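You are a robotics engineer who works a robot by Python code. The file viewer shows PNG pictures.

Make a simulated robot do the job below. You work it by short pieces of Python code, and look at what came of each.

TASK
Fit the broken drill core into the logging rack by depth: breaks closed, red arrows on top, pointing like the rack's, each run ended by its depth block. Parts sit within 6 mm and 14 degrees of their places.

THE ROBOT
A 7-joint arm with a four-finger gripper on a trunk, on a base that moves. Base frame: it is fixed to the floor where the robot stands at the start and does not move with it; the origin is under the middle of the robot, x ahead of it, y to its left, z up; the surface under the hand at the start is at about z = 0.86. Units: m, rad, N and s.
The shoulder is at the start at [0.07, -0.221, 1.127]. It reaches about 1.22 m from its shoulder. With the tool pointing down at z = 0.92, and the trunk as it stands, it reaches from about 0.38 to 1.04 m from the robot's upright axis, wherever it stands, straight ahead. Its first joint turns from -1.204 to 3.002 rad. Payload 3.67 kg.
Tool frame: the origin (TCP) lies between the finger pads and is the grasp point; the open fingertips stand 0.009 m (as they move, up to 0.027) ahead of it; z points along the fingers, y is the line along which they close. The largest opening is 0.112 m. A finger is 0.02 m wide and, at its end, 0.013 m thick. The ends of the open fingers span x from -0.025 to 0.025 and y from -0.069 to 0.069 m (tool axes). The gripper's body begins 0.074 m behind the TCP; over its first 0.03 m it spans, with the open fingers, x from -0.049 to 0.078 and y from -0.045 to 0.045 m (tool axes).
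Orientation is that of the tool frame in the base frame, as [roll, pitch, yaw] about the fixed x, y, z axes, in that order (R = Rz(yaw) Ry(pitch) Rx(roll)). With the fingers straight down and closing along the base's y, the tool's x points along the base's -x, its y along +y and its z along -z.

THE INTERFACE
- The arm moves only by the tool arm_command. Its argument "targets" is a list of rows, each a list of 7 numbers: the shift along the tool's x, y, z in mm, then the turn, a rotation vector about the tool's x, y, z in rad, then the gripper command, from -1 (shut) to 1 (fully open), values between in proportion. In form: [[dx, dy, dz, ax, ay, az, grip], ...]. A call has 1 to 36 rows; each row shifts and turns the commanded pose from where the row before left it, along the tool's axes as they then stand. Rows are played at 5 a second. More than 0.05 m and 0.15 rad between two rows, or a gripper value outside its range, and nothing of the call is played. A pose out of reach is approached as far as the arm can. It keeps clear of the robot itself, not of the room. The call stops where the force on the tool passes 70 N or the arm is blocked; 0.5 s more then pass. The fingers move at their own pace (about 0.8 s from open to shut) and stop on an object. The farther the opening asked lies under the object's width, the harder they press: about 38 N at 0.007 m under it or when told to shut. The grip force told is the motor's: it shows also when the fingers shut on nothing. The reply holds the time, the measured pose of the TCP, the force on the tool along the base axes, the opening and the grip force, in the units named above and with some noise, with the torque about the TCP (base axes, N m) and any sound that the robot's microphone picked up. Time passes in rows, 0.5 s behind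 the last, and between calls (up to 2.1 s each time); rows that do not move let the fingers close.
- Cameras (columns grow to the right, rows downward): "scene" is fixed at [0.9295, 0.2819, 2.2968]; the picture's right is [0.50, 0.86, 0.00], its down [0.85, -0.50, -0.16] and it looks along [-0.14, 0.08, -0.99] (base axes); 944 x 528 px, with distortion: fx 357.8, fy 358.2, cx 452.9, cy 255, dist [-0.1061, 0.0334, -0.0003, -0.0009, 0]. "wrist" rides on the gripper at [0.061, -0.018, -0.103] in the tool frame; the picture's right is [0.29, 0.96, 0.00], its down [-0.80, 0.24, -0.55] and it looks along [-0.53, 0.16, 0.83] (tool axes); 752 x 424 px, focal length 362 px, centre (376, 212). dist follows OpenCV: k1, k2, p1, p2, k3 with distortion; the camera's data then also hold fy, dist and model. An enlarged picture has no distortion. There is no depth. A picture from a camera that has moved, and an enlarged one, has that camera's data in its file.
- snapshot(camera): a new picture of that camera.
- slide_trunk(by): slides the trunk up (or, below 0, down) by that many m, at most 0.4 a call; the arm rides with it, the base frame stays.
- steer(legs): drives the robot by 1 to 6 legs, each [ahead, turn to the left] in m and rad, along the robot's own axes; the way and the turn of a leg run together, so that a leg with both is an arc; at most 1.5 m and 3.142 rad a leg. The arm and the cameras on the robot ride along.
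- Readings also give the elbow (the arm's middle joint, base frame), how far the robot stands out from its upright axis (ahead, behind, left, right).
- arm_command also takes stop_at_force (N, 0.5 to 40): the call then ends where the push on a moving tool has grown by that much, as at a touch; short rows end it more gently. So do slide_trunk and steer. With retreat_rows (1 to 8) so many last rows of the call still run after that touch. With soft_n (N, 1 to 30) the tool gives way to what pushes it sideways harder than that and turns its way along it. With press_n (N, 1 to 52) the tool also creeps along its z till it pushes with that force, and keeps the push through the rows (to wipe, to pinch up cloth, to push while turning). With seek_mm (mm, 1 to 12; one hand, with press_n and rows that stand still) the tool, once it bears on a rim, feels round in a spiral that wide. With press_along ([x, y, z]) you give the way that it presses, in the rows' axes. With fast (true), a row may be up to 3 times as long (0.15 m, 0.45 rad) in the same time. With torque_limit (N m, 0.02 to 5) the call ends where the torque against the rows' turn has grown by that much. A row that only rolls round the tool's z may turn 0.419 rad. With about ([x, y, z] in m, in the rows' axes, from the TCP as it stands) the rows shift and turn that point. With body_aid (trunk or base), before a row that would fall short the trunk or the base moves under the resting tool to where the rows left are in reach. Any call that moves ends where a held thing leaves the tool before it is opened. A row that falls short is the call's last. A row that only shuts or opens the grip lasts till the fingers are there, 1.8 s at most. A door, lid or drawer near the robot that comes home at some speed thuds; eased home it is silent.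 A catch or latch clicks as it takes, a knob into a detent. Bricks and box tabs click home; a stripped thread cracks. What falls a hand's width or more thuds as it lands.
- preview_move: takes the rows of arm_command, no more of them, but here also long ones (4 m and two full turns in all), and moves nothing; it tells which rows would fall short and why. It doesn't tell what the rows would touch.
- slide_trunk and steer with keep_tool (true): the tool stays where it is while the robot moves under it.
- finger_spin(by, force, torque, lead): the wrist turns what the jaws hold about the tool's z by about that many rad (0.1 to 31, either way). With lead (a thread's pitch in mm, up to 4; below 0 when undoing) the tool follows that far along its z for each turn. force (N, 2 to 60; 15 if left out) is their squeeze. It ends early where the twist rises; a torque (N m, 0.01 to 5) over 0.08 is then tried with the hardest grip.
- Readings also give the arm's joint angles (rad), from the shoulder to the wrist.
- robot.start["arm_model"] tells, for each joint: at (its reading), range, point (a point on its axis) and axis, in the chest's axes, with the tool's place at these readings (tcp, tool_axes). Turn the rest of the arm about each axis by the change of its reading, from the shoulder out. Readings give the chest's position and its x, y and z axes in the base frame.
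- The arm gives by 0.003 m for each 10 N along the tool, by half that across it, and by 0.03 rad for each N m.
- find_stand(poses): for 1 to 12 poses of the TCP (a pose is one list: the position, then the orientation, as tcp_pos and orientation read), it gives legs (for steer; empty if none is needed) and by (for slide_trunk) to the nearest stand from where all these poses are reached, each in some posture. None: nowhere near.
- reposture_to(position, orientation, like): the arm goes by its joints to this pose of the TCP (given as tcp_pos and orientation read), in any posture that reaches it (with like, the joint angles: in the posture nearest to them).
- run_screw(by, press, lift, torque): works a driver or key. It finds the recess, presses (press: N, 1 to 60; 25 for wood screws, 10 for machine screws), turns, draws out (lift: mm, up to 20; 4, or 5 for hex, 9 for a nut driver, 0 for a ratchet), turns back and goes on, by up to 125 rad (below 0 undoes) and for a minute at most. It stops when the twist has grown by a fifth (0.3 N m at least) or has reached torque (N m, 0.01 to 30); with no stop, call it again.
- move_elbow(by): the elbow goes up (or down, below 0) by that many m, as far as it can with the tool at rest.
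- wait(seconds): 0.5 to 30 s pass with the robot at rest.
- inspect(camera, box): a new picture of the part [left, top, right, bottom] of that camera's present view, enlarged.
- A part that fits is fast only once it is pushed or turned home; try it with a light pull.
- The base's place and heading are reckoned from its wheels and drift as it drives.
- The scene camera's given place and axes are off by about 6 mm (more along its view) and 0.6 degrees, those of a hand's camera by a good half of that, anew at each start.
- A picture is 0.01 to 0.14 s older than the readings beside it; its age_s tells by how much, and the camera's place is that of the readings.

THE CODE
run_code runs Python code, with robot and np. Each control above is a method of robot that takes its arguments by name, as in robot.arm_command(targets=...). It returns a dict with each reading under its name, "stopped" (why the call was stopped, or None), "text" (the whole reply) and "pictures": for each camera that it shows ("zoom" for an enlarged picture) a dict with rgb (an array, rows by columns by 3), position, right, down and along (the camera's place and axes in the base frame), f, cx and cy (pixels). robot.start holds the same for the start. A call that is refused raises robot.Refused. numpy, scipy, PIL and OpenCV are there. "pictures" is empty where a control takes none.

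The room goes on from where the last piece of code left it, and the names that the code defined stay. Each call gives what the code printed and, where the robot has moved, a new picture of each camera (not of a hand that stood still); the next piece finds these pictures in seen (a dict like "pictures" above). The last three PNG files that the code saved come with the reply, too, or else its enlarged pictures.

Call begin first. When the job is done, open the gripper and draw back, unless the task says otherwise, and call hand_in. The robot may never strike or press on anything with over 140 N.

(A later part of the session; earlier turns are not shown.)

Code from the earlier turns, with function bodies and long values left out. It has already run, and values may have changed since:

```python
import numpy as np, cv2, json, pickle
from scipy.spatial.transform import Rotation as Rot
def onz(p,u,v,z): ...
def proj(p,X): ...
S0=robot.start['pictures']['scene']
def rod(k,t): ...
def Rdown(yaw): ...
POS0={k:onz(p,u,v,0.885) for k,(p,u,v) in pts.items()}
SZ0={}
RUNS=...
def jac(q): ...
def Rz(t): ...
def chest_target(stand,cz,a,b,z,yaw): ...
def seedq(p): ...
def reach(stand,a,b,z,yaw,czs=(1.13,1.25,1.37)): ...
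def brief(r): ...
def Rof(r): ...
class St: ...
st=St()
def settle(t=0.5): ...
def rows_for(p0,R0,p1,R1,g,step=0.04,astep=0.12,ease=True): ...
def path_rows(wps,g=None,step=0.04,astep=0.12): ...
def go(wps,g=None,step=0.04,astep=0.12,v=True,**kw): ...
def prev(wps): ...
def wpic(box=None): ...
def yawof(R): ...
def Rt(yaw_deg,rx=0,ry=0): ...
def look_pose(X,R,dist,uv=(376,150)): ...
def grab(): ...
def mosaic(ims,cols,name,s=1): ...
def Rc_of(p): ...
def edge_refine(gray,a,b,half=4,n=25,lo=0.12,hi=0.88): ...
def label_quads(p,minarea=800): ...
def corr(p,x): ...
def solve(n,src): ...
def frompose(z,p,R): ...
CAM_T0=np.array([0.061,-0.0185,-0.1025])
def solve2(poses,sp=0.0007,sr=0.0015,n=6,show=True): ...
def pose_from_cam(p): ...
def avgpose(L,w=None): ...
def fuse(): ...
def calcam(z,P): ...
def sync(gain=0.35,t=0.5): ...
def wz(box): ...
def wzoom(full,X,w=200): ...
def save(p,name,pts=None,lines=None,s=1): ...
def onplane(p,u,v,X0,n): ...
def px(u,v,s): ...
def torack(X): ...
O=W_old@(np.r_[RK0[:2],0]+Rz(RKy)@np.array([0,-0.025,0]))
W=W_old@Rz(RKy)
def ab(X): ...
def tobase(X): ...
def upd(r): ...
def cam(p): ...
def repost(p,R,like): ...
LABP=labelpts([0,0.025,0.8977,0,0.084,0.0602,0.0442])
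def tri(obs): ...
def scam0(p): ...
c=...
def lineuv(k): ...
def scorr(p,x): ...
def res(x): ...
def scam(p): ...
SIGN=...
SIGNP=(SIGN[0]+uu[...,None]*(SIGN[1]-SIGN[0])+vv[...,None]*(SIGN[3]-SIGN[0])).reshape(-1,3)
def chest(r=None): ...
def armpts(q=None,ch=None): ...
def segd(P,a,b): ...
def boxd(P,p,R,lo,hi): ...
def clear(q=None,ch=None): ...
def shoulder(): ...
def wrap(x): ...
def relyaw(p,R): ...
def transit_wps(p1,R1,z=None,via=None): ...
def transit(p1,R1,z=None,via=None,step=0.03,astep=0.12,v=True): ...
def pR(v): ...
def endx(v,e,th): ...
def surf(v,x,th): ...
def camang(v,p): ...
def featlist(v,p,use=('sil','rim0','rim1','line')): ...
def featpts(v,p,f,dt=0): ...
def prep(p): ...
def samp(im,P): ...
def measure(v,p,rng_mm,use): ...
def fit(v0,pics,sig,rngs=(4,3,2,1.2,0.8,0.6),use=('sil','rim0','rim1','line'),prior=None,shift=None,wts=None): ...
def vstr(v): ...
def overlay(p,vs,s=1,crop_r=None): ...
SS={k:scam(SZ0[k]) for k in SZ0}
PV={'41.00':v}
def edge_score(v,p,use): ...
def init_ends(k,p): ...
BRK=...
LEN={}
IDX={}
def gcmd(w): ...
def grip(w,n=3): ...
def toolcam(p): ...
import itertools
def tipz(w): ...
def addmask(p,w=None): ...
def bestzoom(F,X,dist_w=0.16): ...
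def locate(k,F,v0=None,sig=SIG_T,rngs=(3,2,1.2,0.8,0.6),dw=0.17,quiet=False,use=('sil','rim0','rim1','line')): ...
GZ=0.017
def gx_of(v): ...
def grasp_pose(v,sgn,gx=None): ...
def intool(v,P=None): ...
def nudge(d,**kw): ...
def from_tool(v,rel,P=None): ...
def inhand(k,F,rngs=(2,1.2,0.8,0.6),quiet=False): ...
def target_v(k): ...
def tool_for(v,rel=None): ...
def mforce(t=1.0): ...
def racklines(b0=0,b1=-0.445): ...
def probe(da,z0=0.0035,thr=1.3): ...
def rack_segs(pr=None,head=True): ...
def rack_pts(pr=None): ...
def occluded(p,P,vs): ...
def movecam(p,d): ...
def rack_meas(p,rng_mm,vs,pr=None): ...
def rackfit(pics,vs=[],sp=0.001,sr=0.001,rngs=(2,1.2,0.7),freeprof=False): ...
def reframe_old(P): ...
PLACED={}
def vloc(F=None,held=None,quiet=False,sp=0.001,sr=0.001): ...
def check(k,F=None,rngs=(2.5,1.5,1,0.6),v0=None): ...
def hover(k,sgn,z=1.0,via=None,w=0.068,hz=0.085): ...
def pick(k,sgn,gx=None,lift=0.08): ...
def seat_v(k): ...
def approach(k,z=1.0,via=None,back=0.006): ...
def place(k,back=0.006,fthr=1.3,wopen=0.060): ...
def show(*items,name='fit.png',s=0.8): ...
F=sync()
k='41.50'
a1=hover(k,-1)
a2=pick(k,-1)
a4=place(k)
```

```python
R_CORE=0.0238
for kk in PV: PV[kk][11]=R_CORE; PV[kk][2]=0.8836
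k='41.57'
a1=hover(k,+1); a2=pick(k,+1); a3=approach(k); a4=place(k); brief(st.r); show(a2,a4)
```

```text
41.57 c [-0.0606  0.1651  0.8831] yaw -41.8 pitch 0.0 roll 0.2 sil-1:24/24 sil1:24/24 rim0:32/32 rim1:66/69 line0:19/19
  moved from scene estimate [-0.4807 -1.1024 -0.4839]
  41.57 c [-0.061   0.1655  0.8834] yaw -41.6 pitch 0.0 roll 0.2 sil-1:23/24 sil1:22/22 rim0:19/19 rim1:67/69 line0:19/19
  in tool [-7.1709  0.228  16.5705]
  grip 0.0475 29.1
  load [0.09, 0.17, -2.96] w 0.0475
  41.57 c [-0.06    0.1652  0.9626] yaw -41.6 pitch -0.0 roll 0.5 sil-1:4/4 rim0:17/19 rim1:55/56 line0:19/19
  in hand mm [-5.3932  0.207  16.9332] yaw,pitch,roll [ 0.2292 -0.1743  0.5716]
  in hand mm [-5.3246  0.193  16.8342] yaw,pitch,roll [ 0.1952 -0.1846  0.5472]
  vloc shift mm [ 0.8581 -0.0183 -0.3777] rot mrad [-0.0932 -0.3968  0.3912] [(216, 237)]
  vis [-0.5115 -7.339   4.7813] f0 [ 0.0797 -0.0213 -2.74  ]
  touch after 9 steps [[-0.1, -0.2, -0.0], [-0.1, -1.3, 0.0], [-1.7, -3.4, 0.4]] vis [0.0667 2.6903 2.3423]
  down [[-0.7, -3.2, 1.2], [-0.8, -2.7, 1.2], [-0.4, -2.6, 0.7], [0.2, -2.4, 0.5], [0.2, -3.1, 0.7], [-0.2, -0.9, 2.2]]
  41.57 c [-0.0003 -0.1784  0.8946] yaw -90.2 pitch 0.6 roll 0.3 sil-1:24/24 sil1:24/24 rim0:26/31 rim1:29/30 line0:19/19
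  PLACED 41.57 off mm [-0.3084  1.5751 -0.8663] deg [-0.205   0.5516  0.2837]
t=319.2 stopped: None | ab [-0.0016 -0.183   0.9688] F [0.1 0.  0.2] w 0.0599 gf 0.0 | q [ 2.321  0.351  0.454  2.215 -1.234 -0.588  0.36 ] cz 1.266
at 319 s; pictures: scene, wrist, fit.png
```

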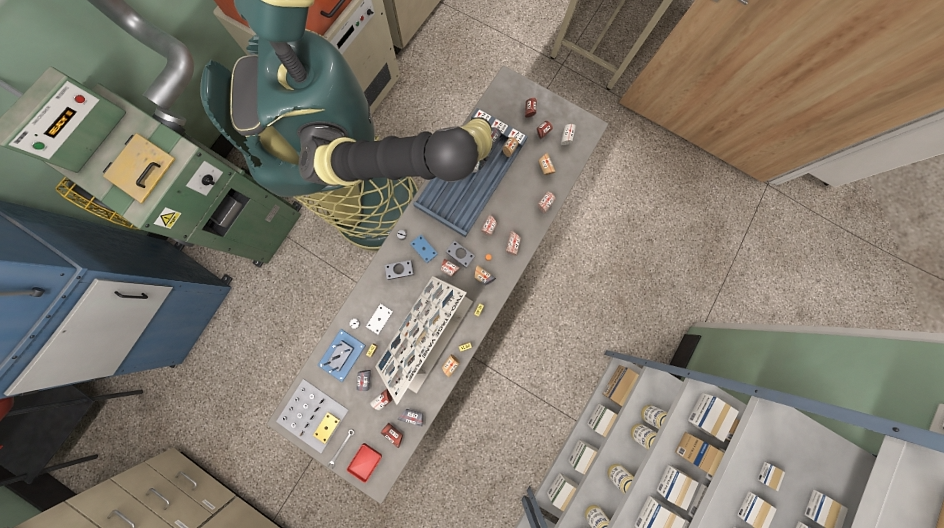

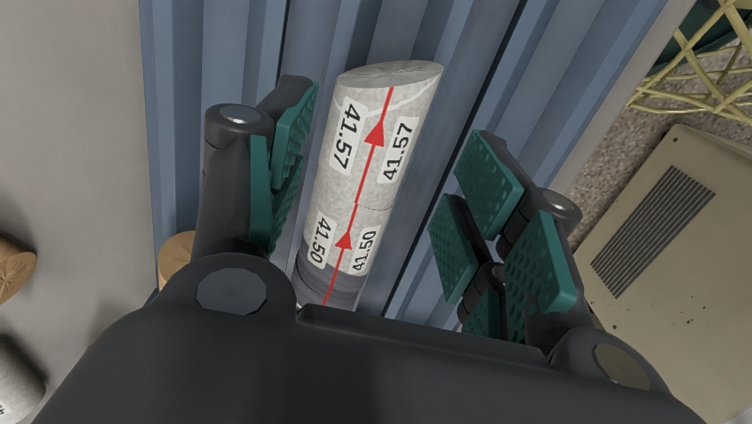

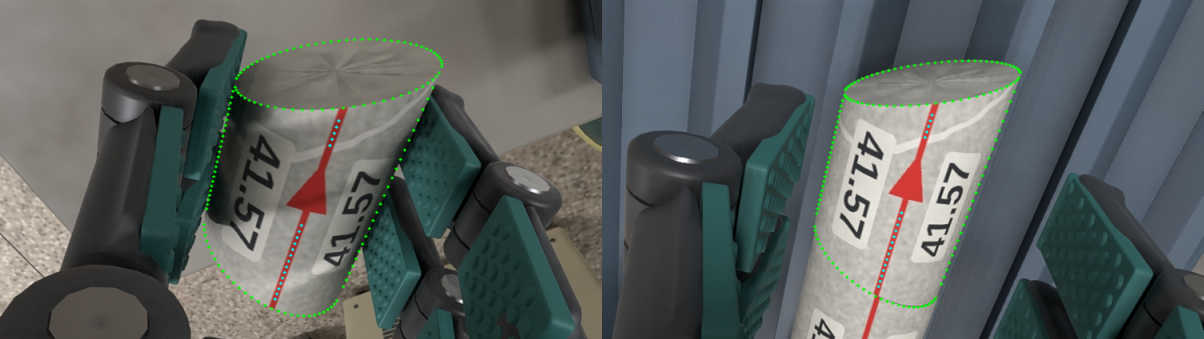

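```python
print(st.r['elbow'])
k='41.63'
a1=hover(k,-1); brief(st.r); a2=pick(k,-1); a3=approach(k); a4=place(k); brief(st.r); show(a2,a4)
```

```text
[0.6207, 0.4566, 1.5811]
  41.63 c [0.2679 0.159  0.8837] yaw 106.4 pitch -0.0 roll 0.2 sil-1:24/24 sil1:24/24 rim0:54/55 rim1:31/31 line0:19/19
  moved from scene estimate [-0.4887 -1.4107  0.0928]
t=324.8 stopped: None | ab [0.2692 0.1588 0.9859] F [ 0.  -0.6  1. ] w 0.0681 gf 0.0 | q [ 1.778  0.075  0.812  0.82  -0.871 -1.22  -0.653] cz 1.269
  41.63 c [0.2683 0.1595 0.8827] yaw 106.3 pitch -0.0 roll 0.3 sil-1:18/18 sil1:23/24 rim0:65/68 rim1:17/17 line0:19/19
  in tool [-1.273   0.0107 18.2411]
  grip 0.0477 33.2
  load [0.21, -0.33, -3.75] w 0.0477
  41.63 c [0.2673 0.1595 0.9627] yaw 106.3 pitch -0.0 roll 0.1 sil1:6/6 rim0:67/68 rim1:17/17 line0:19/19
  in hand mm [ 0.4568 -0.0568 18.68  ] yaw,pitch,roll [179.8035   0.1465   0.1574]
  in hand mm [ 0.5464 -0.0927 18.5157] yaw,pitch,roll [179.7955   0.1602   0.1179]
  vloc shift mm [ 0.7445 -0.0347  0.0968] rot mrad [-0.3779 -0.0037  0.3314] [(186, 210)]
  vis [-0.6783 -5.4501  4.8993] f0 [ 0.0835  0.068  -3.44  ]
  touch after 9 steps [[-0.1, -0.2, 0.2], [0.5, -1.0, -1.0], [0.5, -3.0, 0.9]] vis [-0.0095  0.8444  1.4624]
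  down [[0.5, -3.0, 1.2], [0.5, -3.2, 0.9], [-0.2, -0.7, 3.9]]
  41.63 c [ 0.0006 -0.2484  0.8958] yaw -89.9 pitch 0.2 roll 0.0 sil-1:22/24 sil1:24/24 rim0:28/31 rim1:31/31 line0:19/19
  PLACED 41.63 off mm [0.5658 1.6224 0.3285] deg [0.059  0.1818 0.0245]
t=366.1 stopped: None | ab [-0.0011 -0.2498  0.9694] F [ 0.2 -1.1  0. ] w 0.0604 gf 0.0 | q [ 2.506 -0.073  0.063  2.323  0.113 -0.185  2.217] cz 1.262
at 366 s; pictures: scene, wrist, fit.png
```

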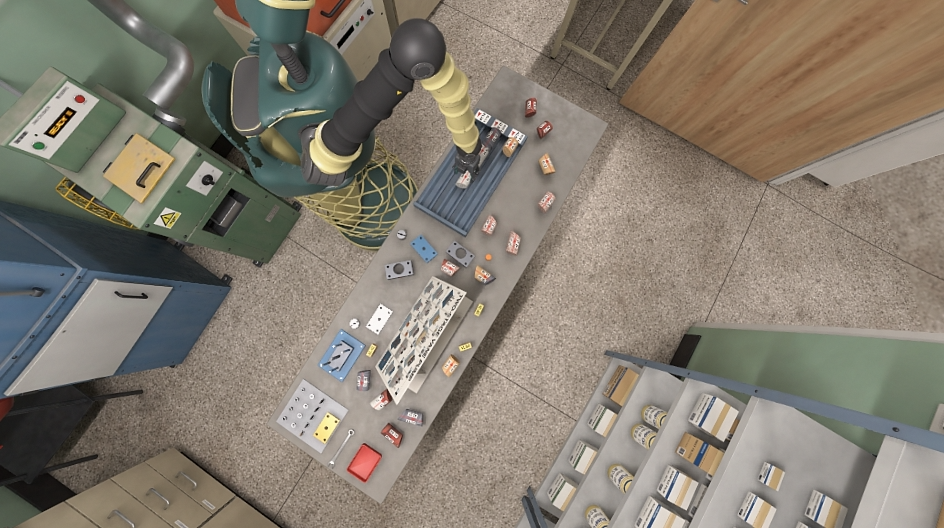

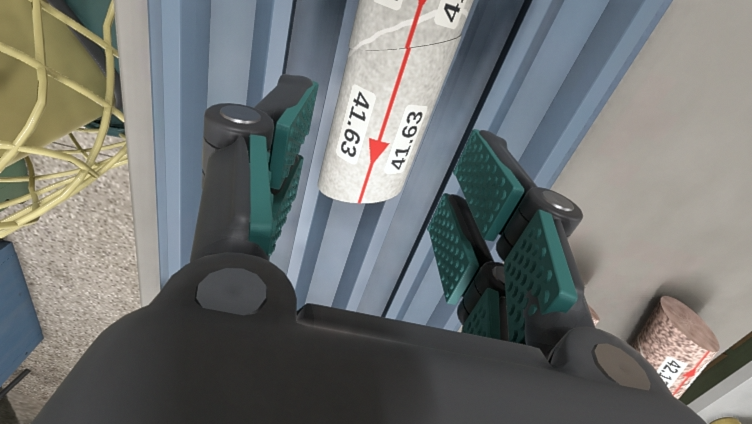

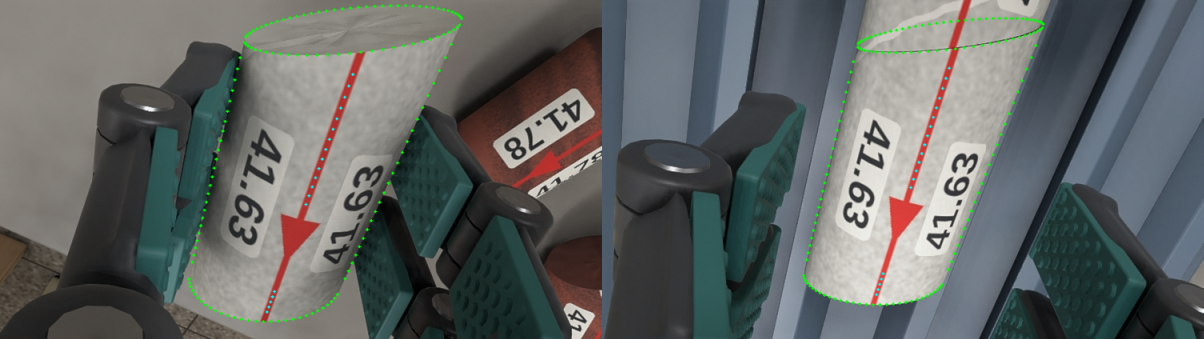

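```python
for kk in ('B41.42','B41.84','B42.26'):
    print(kk,onz(SS[kk],*proj(SZ0[kk],POS0[kk]),0.905))
def simple_clear(sh,p,R,sw=0):
    w=p-R[:,2]*0.2215; d=w-sh; D=np.linalg.norm(d); d/=D; l1,l2=0.5214,0.4813
    if D>0.99: return None
    x=(l1**2-l2**2+D*D)/(2*D); h=np.sqrt(l1**2-x*x); up=np.array([0,0,1.])-d*d[2]; up/=np.linalg.norm(up); up=rod(d,sw)@up
    e=sh+d*x+up*h
    return min(segd(SIGNP,e,w)-0.046,segd(SIGNP,w,p-R[:,2]*0.13)-0.048)
T={kk:PV[kk][:3]+[0,0,GZ] for kk in ('41.06','41.27','41.71','41.84','41.20','41.99')}
T['B41.84']=np.array([0.352,-0.828,0.905]);T['B42.26']=np.array([0.325,-0.679,0.905])
for sh in [(-0.316,-0.59,1.38),(-0.32,-0.78,1.38),(-0.27,-0.80,1.38),(-0.27,-0.95,1.38)]:
    print(sh)
    for kk,p in T.items(): print('  ',kk,[None if (c:=simple_clear(np.array(sh),p,Rdown(0),np.radians(s_))) is None else round(c*1000) for s_ in (-30,-15,0,15,30)])
```

```text
B41.42 [ 0.0539 -1.0291  0.905 ]
B41.84 [ 0.3499 -0.8271  0.905 ]
B42.26 [ 0.3238 -0.68    0.905 ]
(-0.316, -0.59, 1.38)
   41.06 [40, 39, 36, 32, 26]
   41.27 [23, 26, 27, 28, 28]
   41.71 [38, 38, 38, 38, 38]
   41.84 [59, 70, 80, 87, 92]
   41.20 [59, 59, 59, 56, 47]
   41.99 [28, 28, 28, 28, 28]
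   B41.84 [51, 51, 49, 46, 40]
   B42.26 [27, 28, 28, 27, 24]
(-0.32, -0.78, 1.38)
   41.06 [40, 41, 40, 38, 33]
   41.27 [36, 41, 45, 47, 49]
   41.71 [38, 38, 38, 38, 38]
   41.84 [87, 102, 113, 120, 125]
   41.20 [59, 59, 59, 53, 44]
   41.99 [28, 28, 28, 28, 28]
   B41.84 [49, 51, 51, 50, 47]
   B42.26 [24, 26, 28, 28, 27]
(-0.27, -0.8, 1.38)
   41.06 [43, 44, 43, 41, 38]
   41.27 [43, 47, 50, 52, 53]
   41.71 [38, 38, 38, 38, 38]
   41.84 [94, 108, 118, 125, 129]
   41.20 [59, 59, 59, 54, 46]
   41.99 [28, 28, 28, 28, 28]
   B41.84 [53, 54, 55, 54, 52]
   B42.26 [26, 28, 30, 30, 30]
(-0.27, -0.95, 1.38)
   41.06 [41, 43, 44, 43, 42]
   41.27 [46, 52, 56, 58, 58]
   41.71 [38, 38, 38, 38, 38]
   41.84 [105, 119, 128, 131, 131]
   41.20 [59, 59, 56, 50, 41]
   41.99 [28, 28, 28, 28, 28]
   B41.84 [49, 52, 54, 55, 54]
   B42.26 [21, 26, 28, 30, 30]
at 366 s; pictures: none, as the robot has not moved
```

```python
def putdown(k,xy_,yaw,z=1.0,via=None,wopen=0.066):
    t=PV[k].copy(); t[:6]=xy_[0],xy_[1],0.8836,yaw,0,0; tp,tR=tool_for(t)
    transit(tp+[0,0,0.05],tR,z=z,via=via,v=False); sync()
    r=go([(tp+[0,0,0.003],tR)],step=0.005,stop_at_force=4,v=False)
    if r['stopped']: raise RuntimeError(r['text'])
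    f0=mforce(1.0)
    for i in range(14):
        nudge([0,0,-0.0006],v=False); f=mforce(0.5)-f0
        if f[2]>2: break
    print('  down',i,f); grip(0.050,3); grip(wopen,2)
    nudge([0,0,0.016],step=0.004,v=False); nudge([0,0,0.05],step=0.015,v=False)
    F=sync(); v,p=locate(k,F,t); PV[k]=v; return v,p
k='41.78'
a1=hover(k,-1); a2=pick(k,-1); a3=putdown(k,(0.215,-0.255),np.radians(90)); brief(st.r); show(a2,a3)
```

```text
41.78 c [0.1666 0.1228 0.8832] yaw 74.0 pitch 0.0 roll 0.2 sil-1:23/23 sil1:24/24 rim0:21/21 rim1:31/31 line0:19/19
  moved from scene estimate [ 0.0129 -0.6127 -0.4116]
  41.78 c [0.1663 0.1228 0.8831] yaw 74.0 pitch 0.0 roll 0.2 sil-1:24/24 sil1:24/24 rim0:22/22 rim1:30/30 line0:19/19
  in tool [ 9.0247 -0.0708 17.6308]
  grip 0.0479 33.6
  load [0.3, -0.24, -3.81] w 0.0479
  41.78 c [0.1669 0.1233 0.9637] yaw 74.0 pitch -0.1 roll 0.4 sil-1:7/7 rim0:22/22 rim1:19/19 line0:19/19
  in hand mm [10.0198  0.1328 17.2272] yaw,pitch,roll [179.9053  -0.0156   0.2582]
  down 6 [0.0452 0.8441 2.46  ]
  41.78 c [ 0.2144 -0.2552  0.883 ] yaw 90.5 pitch 0.0 roll 0.2 sil-1:24/24 sil1:24/24 rim0:22/22 rim1:31/31 line0:19/19
t=403.8 stopped: None | ab [ 0.2154 -0.2447  0.965 ] F [ 0.5  0.3 -0.5] w 0.0659 gf 0.0 | q [ 2.267  0.651  0.4    1.899 -1.138 -0.81  -0.169] cz 1.262
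at 404 s; pictures: scene, wrist, fit.png
```

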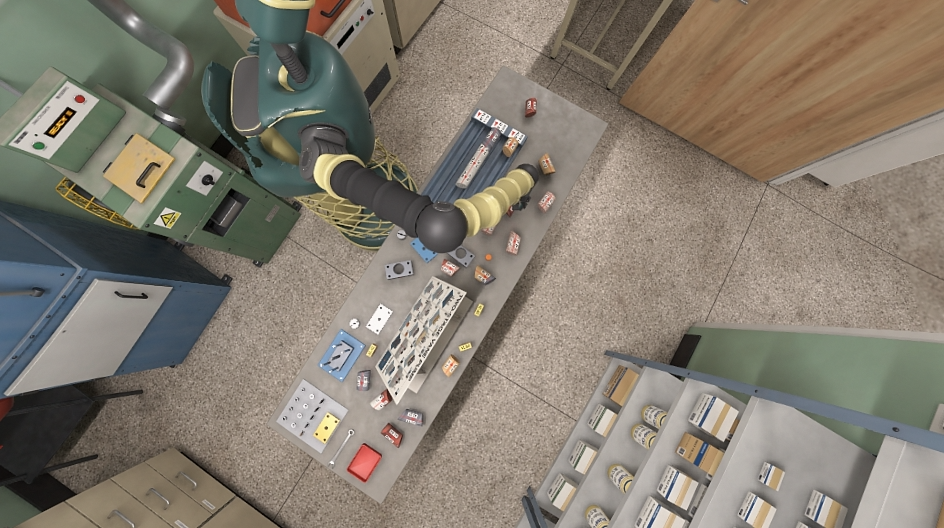

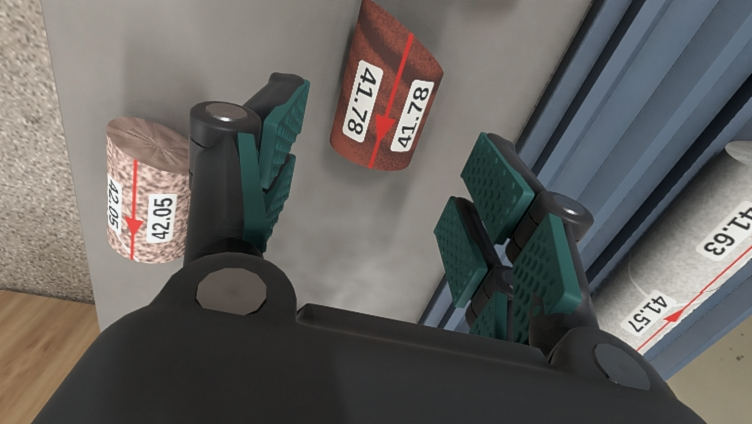

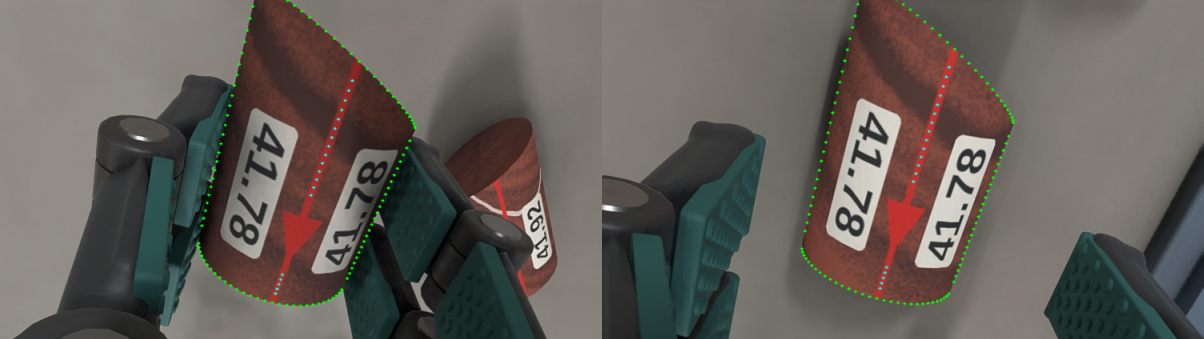

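```python
print(clear(),st.r['elbow'])
k='41.92'
a1=hover(k,-1); a2=pick(k,-1); a3=putdown(k,(0.21,-0.145),np.radians(90)); brief(st.r); show(a2,a3)
```

```text
{'upper': np.float64(0.342), 'fore': np.float64(0.296), 'wrist': np.float64(0.371), 'body': np.float64(0.329)} [0.7351, 0.367, 1.5065]
  41.92 c [0.0692 0.1847 0.8848] yaw 115.8 pitch 0.0 roll 0.1 sil-1:22/24 sil1:24/24 rim0:68/68 rim1:29/31 line0:19/19
  moved from scene estimate [ 0.166  -0.8551  1.1651]
  41.92 c [0.0692 0.1845 0.8839] yaw 115.8 pitch 0.0 roll 0.1 sil-1:21/21 sil1:22/24 rim0:69/69 rim1:22/22 line0:19/19
  in tool [ 3.4677  1.0752 18.0365]
  grip 0.0478 33.5
  load [-0.03, -0.34, -4.4] w 0.0478
  41.92 c [0.0696 0.1859 0.9639] yaw 115.7 pitch -0.0 roll 0.2 sil1:6/6 rim0:63/65 rim1:18/18 line0:19/19
  in hand mm [ 4.315 -0.148 16.973] yaw,pitch,roll [-179.8628   -0.0662    0.0889]
  down 6 [0.151  0.9111 2.8   ]
  41.92 c [ 0.2104 -0.1472  0.8834] yaw 90.1 pitch 0.0 roll 0.2 sil-1:22/24 sil1:22/24 rim0:68/68 rim1:30/31 line0:19/19
t=438.3 stopped: None | ab [ 0.2098 -0.1396  0.966 ] F [ 0.6  0.1 -0.1] w 0.0661 gf 0.0 | q [ 2.166  0.499  0.517  1.758 -1.052 -0.84  -0.133] cz 1.261
at 438 s; pictures: scene, wrist, fit.png
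```

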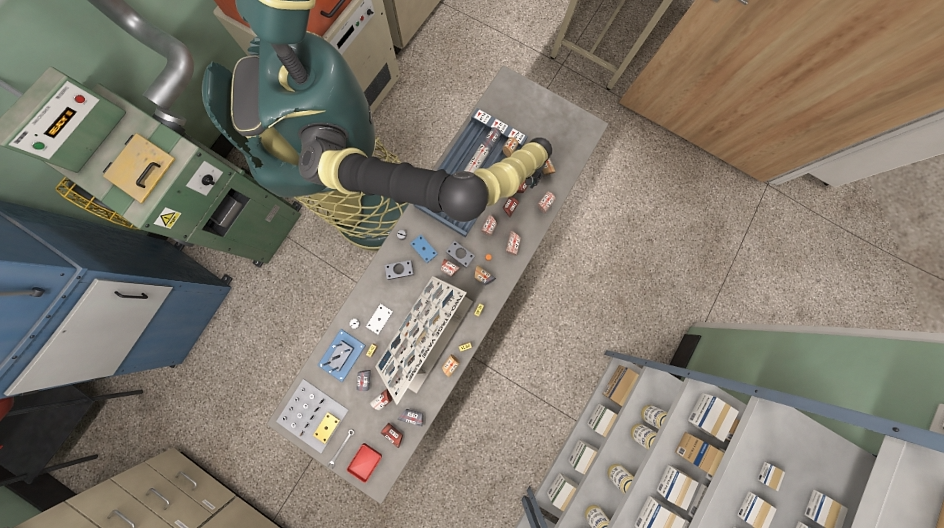

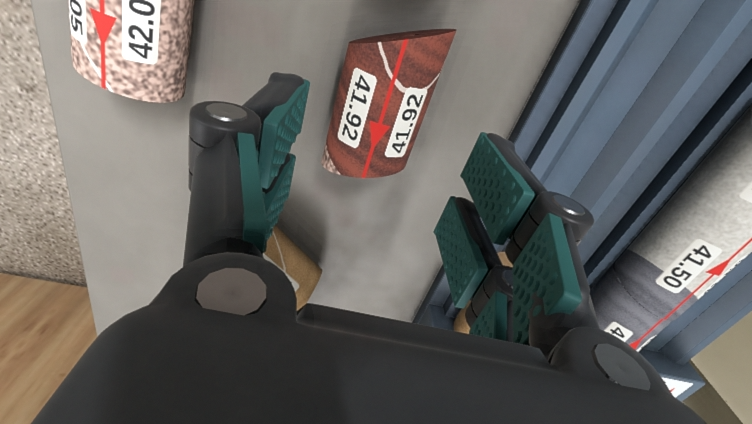

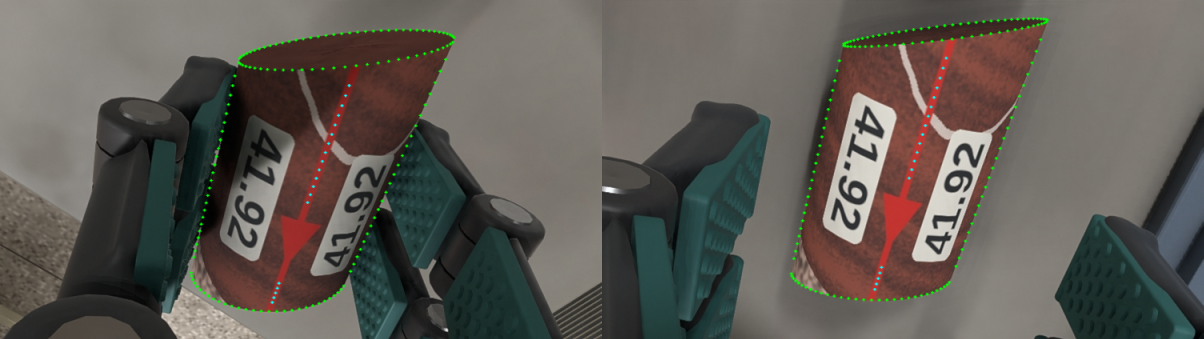

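```python
transit([0.1,-0.2,1.13],Rt(-140),z=1.13)
r=upd(robot.move_elbow(by=0.15)); brief(r)
r=upd(robot.slide_trunk(by=0.11)); brief(r); st.cmd=None
x,y,h=r['robot x, y, heading']; b0=ab([x,y,0]); h0=h-np.arctan2(W[1,0],W[0,0]); print(b0,np.degrees(h0))
tgt=np.array([-0.506,-0.663,0]); d=b0-tgt; h1=np.arctan2(d[1],d[0])
legs=[[0,float(h1-h0)],[-float(np.linalg.norm(d)),0],[0,float(np.radians(45)-h1)]]; print(legs)
r=upd(robot.steer(legs=legs)); print(r['text']); st.cmd=None
sync(t=2.0); print(shoulder(),st.est[0],clear())
```

```text
t=441.9 stopped: None | ab [ 0.0997 -0.201   1.1316] F [ 0.1 -0.2  0.2] w 0.0661 gf 0.0 | q [ 2.599  0.443  0.375  2.068 -0.801 -0.833  0.703] cz 1.266
    err mm [-0.3015 -0.9595  1.6   ] deg [ 0.0107 -0.0657 -0.1211]
t=443.4 stopped: None | ab [ 0.0991 -0.1994  1.1305] F [-0.4 -0.6  0. ] w 0.0661 gf 0.0 | q [ 2.681  0.136  0.134  2.066 -0.3   -0.651  0.269] cz 1.267
t=445.3 stopped: None | ab [ 0.1012 -0.2005  1.2398] F [-1.   0.9 -0.4] w 0.0661 gf 0.1 | q [ 2.684  0.134  0.133  2.066 -0.298 -0.654  0.267] cz 1.374
[-0.5291 -0.4318  0.    ] 38.12607812128897
[[0, 1.0047721583295568], [-0.23236213715728815, 0], [0, -0.8847995890211751]]
time_s: 451.9
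tcp_pos: [0.598, 0.5577, 1.241]
orientation: [3.141, -0.001, -1.826]
contact_force: [0.1, 0.6, 0.4]
torque: [-0.01, -0.01, -0.02]
width: 0.0661
gripper_force: 0.0
joint angles: [2.684, 0.134, 0.133, 2.065, -0.297, -0.656, 0.265]
elbow: [0.5912, 0.2377, 1.8211]
trunk travel left (down, up): [-0.823, 0.017]
robot x, y, heading: [0.2225, 0.0008, 1.28]
stands out: [0.706, 0.28, 0.3, 0.354]
chest position: [0.2222, 0.0025, 1.3751]
chest axes: [[0.2841, 0.9588, -0.0004], [-0.9588, 0.2841, -0.0001], [0.0, 0.0004, 1.0]]
[-0.2964 -0.7716  1.3751] [ 0.0963 -0.3595  1.2403] {'upper': np.float64(0.536), 'fore': np.float64(0.433), 'wrist': np.float64(0.371), 'body': np.float64(0.322)}
at 454 s; pictures: scene, wrist
```

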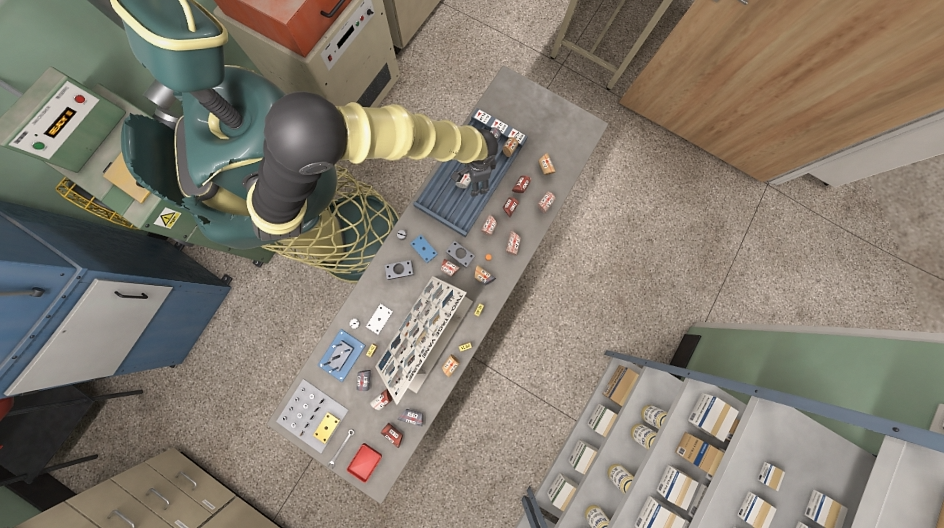

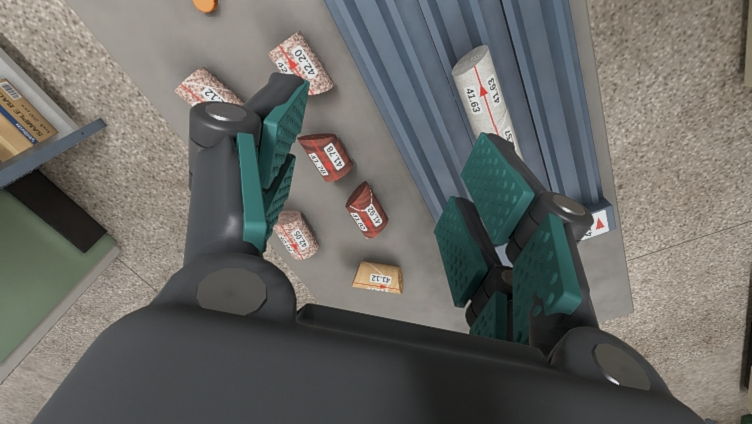

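```python
def apply_frame(dyaw,dt):
    # true = Rz(dyaw) @ believed + dt
    global W,O
    Rr=Rz(dyaw); W2=W@Rr.T; O=O-W2@dt; W=W2
    st.cmd=(Rr@st.cmd[0]+dt,Rr@st.cmd[1]); st.est=(Rr@st.est[0]+dt,Rr@st.est[1]); upd(st.r)
def rigid2(Xb,Xt):
    Xb=np.array(Xb)[:,:2];Xt=np.array(Xt)[:,:2]; cb,ct=Xb.mean(0),Xt.mean(0); P=Xb-cb;Q=Xt-ct
    th=np.arctan2((P[:,0]*Q[:,1]-P[:,1]*Q[:,0]).sum(),(P*Q).sum()); return th,np.r_[ct-Rz(th)[:2,:2]@cb,0]
def coarse_reloc():
    F=sync(); z=wz([190,20,570,300]); Xb=[];Xt=[]
    for Q in label_quads(z):
        X=np.array([onz(z,*c,0.8977) for c in Q]); m=X.mean(0); sz=X.max(0)-X.min(0); li=int(round(m[0]/0.084))+1
        if not(0.055<sz[0]<0.066 and 0.04<sz[1]<0.05 and 0<=li<=2): continue
        for x in X: Xb.append(x); Xt.append(LABP[li*4+(x[0]>m[0])*2+(x[1]>m[1])])
    th,dt=rigid2(Xb,Xt); print('coarse',len(Xb),np.degrees(th),dt*1000); apply_frame(th,dt)
def fine_reloc(views):
    Xb=[];Xt=[];ys=[]
    for p,R in views:
        transit(p,R,v=False); F=sync(); P=vloc(F,None,sp=0.002,sr=0.0015); Xb.append(st.est[0]); Xt.append(P[0]); ys.append(Rot.from_matrix(P[1]@st.est[1].T).as_rotvec()[2])
    th,dt=rigid2(Xb,Xt); print('fine',np.degrees(th),dt*1000,'resid',((np.array(Xb)@Rz(th).T+dt-np.array(Xt))*1000).round(2).tolist()); apply_frame(th,dt)
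grip(0.112); transit([0.04,-0.02,1.06],Rt(-100),v=False); coarse_reloc()
fine_reloc([([0.05,-0.04,1.02],Rt(-100)),([0.07,-0.40,1.02],Rt(-130)),([0.08,-0.38,1.02],Rt(110)),([0.06,-0.01,1.03],Rt(120))])
brief(st.r)
```

```text
coarse 4 0.46992948703110116 [-9.7764  0.9579  0.    ]
  vloc shift mm [-0.5992  0.6118 -0.1464] rot mrad [ 0.5427 -0.3612  0.3066] [(293, 306)]
  vloc shift mm [-0.1246 -0.6541 -0.141 ] rot mrad [-0.2768 -0.6756 -1.8168] [(811, 867)]
  vloc shift mm [-0.0763 -0.3001  0.2165] rot mrad [-0.3587 -0.4212  0.5006] [(308, 316)]
  vloc shift mm [-0.3237  0.2981  0.8466] rot mrad [-0.8941 -0.3572 -1.1919] [(403, 437)]
fine 0.04652993370779601 [-0.4497 -0.0643  0.    ] resid [[0.18, -0.64, 0.15], [0.0, 0.65, 0.14], [-0.07, 0.3, -0.22], [-0.12, -0.31, -0.85]]
t=475.3 stopped: None | ab [ 0.0614 -0.0117  1.0284] F [0.1 0.1 0.4] w 0.112 gf 0.0 | q [ 2.042 -0.255  0.23   1.257 -0.127 -0.777  2.257] cz 1.374
at 475 s; pictures: scene, wrist, 708_zoom.png
```

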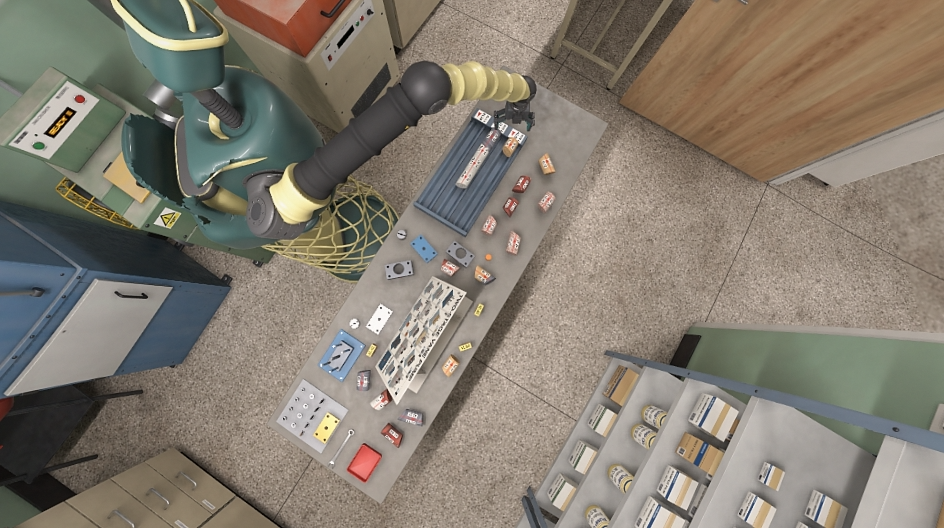

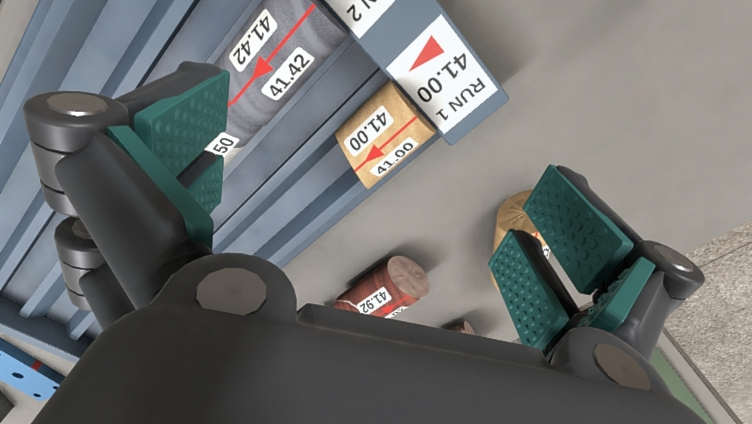

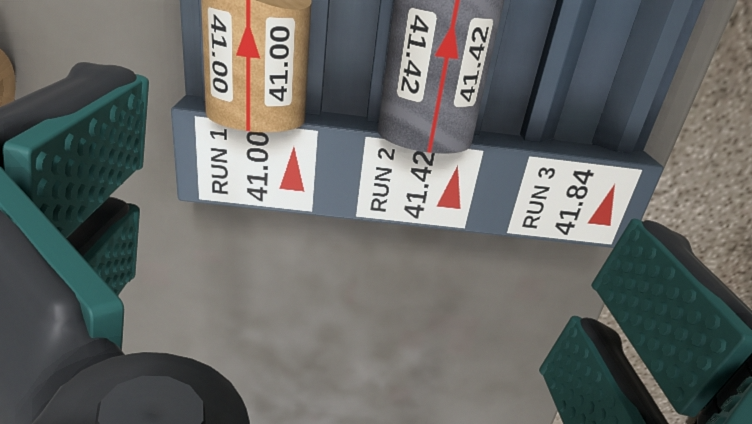

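```python
def scene_zoom(X,w=150):
    h=w*528/944; u,v=proj(scam(S0),X); u=min(max(u,w/2),944-w/2); v=min(max(v,h/2),528-h/2)
    return scam(robot.inspect(camera='scene',box=[int(u-w/2),int(v-h/2),int(u+w/2),int(v+h/2)])['pictures']['zoom'])
def boxlines(p,R,lo,hi):
    C=np.array(list(itertools.product(*zip(lo,hi)))); return [[p+R@C[i],p+R@C[j]] for i in range(8) for j in range(i) if (C[i]!=C[j]).sum()==1]
ims=[]
grip(0.068)
for yaw in (120,200):
    transit([0.06,-0.01,1.03],Rt(yaw),v=False); sync()
    z=scene_zoom(st.p+[0,0,0.11],190); p,R=st.est
    ims.append(save(z,None,lines=boxlines(p,R,[-0.05,-0.05,-0.15],[0.09,0.05,-0.074]),pts=[p,armpts()[0][5],p+R@CAM_T0]))
z=scene_zoom([0.27,-0.87,0.9],220); ims.append(save(z,None,lines=[SIGN[[0,1,2,3,0]]]))
mosaic([i[:,200:750] for i in ims],3,'fit.png')
```

```text
at 482 s; pictures: scene, wrist, fit.png
```

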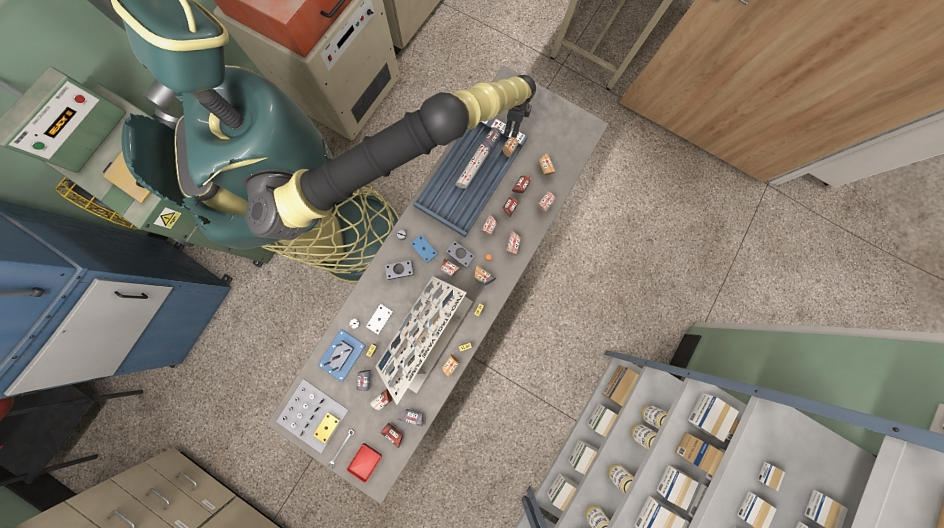

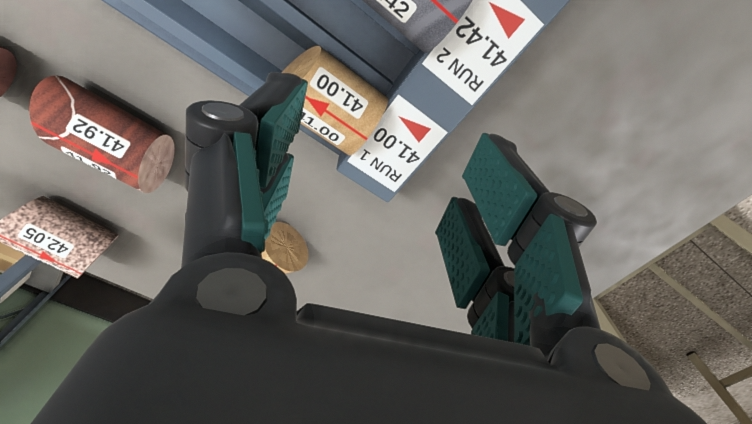

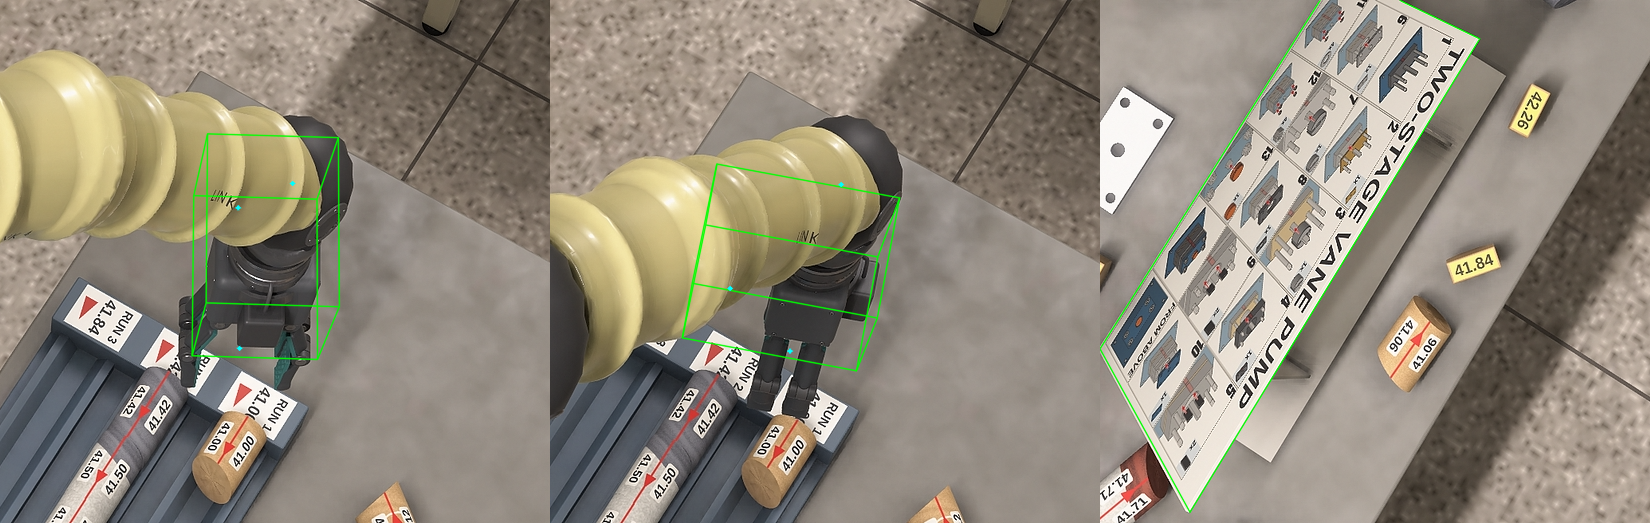

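```python
def vgo(z1,dz=0.04,minc=0.015,force=8):
    p,R=st.cmd; n=max(1,int(np.ceil(abs(z1-p[2])/dz))); out=[]
    for z in np.linspace(p[2],z1,n+1)[1:]:
        r=go([(np.r_[p[:2],z],R)],step=0.005,stop_at_force=force,v=False); c=clear(); out.append(min(c.values()))
        if r['stopped'] or min(c.values())<minc: raise RuntimeError((c,r['text']))
    print('  clearance',[int(1000*x) for x in out],{a:float(b) for a,b in c.items()},'elbow',ab(st.r['elbow']))
def hover_hi(k,sgn,hz=0.085,w=0.068,zt=1.23):
    if abs(st.r['width']-w)>0.003: grip(w)
    gp,gR=grasp_pose(PV[k],sgn); transit(np.r_[gp[:2],zt],gR,z=zt,v=False); sync(); vgo(gp[2]+hz)
    F=sync(); v,p=locate(k,F,rngs=(4,3,2,1.2,0.8,0.6)); print('  moved from scene estimate',(v[:3]-PV[k][:3])*1000); PV[k]=v; return v,p
k='41.06'
a1=hover_hi(k,+1); brief(st.r); show(a1,s=1)
```

```text
clearance [137, 101, 72, 46, 39, 38, 38] {'upper': 0.438, 'fore': 0.076, 'wrist': 0.043, 'body': 0.038} elbow [ 0.1376 -0.8679  1.6428]
  41.06 c [ 0.3435 -0.9182  0.883 ] yaw 85.9 pitch 0.0 roll 0.3 sil-1:24/24 sil1:24/24 rim0:32/32 rim1:68/68 line0:19/19
  moved from scene estimate [ 2.4373 -0.5683 -0.5687]
t=507.9 stopped: None | ab [ 0.339  -0.9125  0.9852] F [ 0.1 -0.4 -0.6] w 0.0676 gf 0.2 | q [ 2.48   0.757 -0.728  1.819  0.005 -0.36   1.426] cz 1.375
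at 508 s; pictures: scene, wrist, fit.png
```

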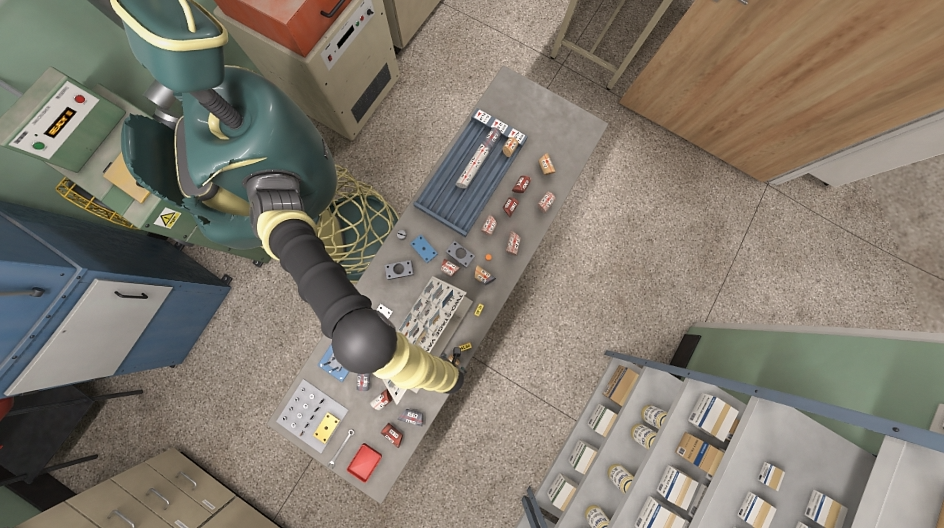

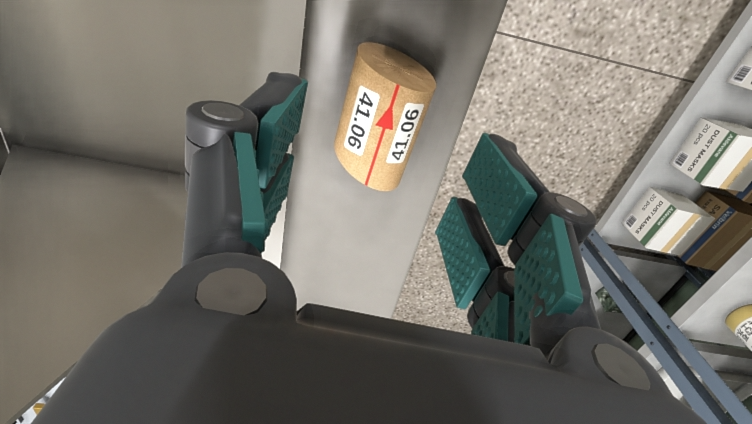

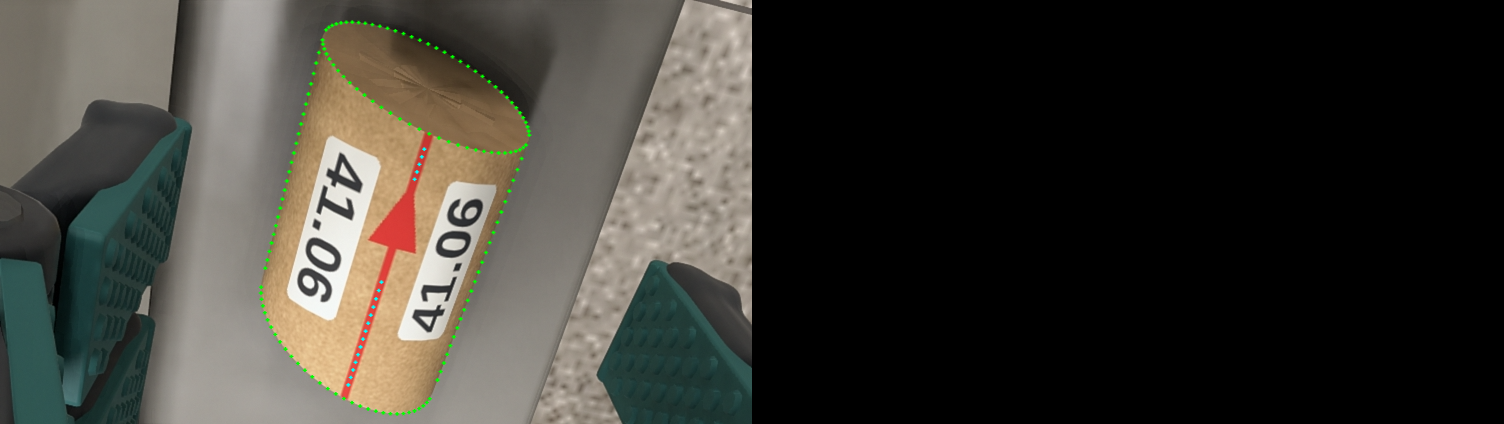

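```python
gp,gR=grasp_pose(PV[k],+1); go([(gp+[0,0,0.085],gR)],step=0.005,v=False); vgo(gp[2]+0.045,0.02)
a2=pick(k,+1); print(clear()); vgo(1.23,0.09)
a3=approach(k,z=1.23); a4=place(k); brief(st.r); show(a2,a4)
```

```text
clearance [44, 47] {'upper': 0.412, 'fore': 0.058, 'wrist': 0.047, 'body': 0.051} elbow [ 0.1565 -0.8697  1.6108]
  41.06 c [ 0.343  -0.9179  0.8837] yaw 85.9 pitch -0.0 roll 0.3 sil-1:24/24 sil1:23/23 rim0:19/19 rim1:69/69 line0:19/19
  in tool [-5.0294 -0.4389 16.076 ]
  grip 0.0475 30.1
  load [-0.25, -0.22, -2.84] w 0.0475
  41.06 c [ 0.3426 -0.9181  0.9634] yaw 85.9 pitch -0.2 roll 0.4 sil-1:6/6 rim0:18/18 rim1:50/50 line0:19/19
  in hand mm [-5.8275  0.1583 16.8269] yaw,pitch,roll [ 0.1457 -0.0879  0.2167]
{'upper': np.float64(0.433), 'fore': np.float64(0.077), 'wrist': np.float64(0.047), 'body': np.float64(0.042)}
  clearance [41, 92, 171] {'upper': 0.526, 'fore': 0.295, 'wrist': 0.206, 'body': 0.171} elbow [ 0.0085 -0.8341  1.7915]
  in hand mm [-5.7709  0.1457 16.8717] yaw,pitch,roll [ 0.1956 -0.063   0.2295]
  vloc shift mm [ 0.5648 -0.0624  0.3615] rot mrad [-0.6672 -0.529  -0.5004] [(142, 197)]
  vis [ 1.378  -6.3741  4.6422] f0 [ 0.0987  0.1398 -3.    ]
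  touch after 9 steps [[-0.1, -0.9, 0.5], [-0.6, -0.9, 0.4], [0.7, -4.2, 1.5]] vis [-0.8543  1.7058  1.1701]
  down [[-0.2, -3.1, 1.6], [-0.7, -1.4, 1.0], [-0.6, -3.6, 2.0], [-0.4, -3.6, 2.0], [-0.4, -1.4, 2.1]]
  41.06 c [ 0.0837 -0.0895  0.8949] yaw -90.1 pitch 0.9 roll 0.4 sil-1:24/24 sil1:24/24 rim0:23/30 rim1:29/31 line0:19/19
  PLACED 41.06 off mm [-0.2778  0.5054 -0.5585] deg [-0.1357  0.9317  0.3919]
t=568.8 stopped: None | ab [ 0.0823 -0.096   0.9687] F [ 0.9  0.7 -0.2] w 0.06 gf 0.0 | q [ 1.96   0.024  0.454  1.44  -0.7   -0.688 -0.04 ] cz 1.376
at 569 s; pictures: scene, wrist, fit.png
```

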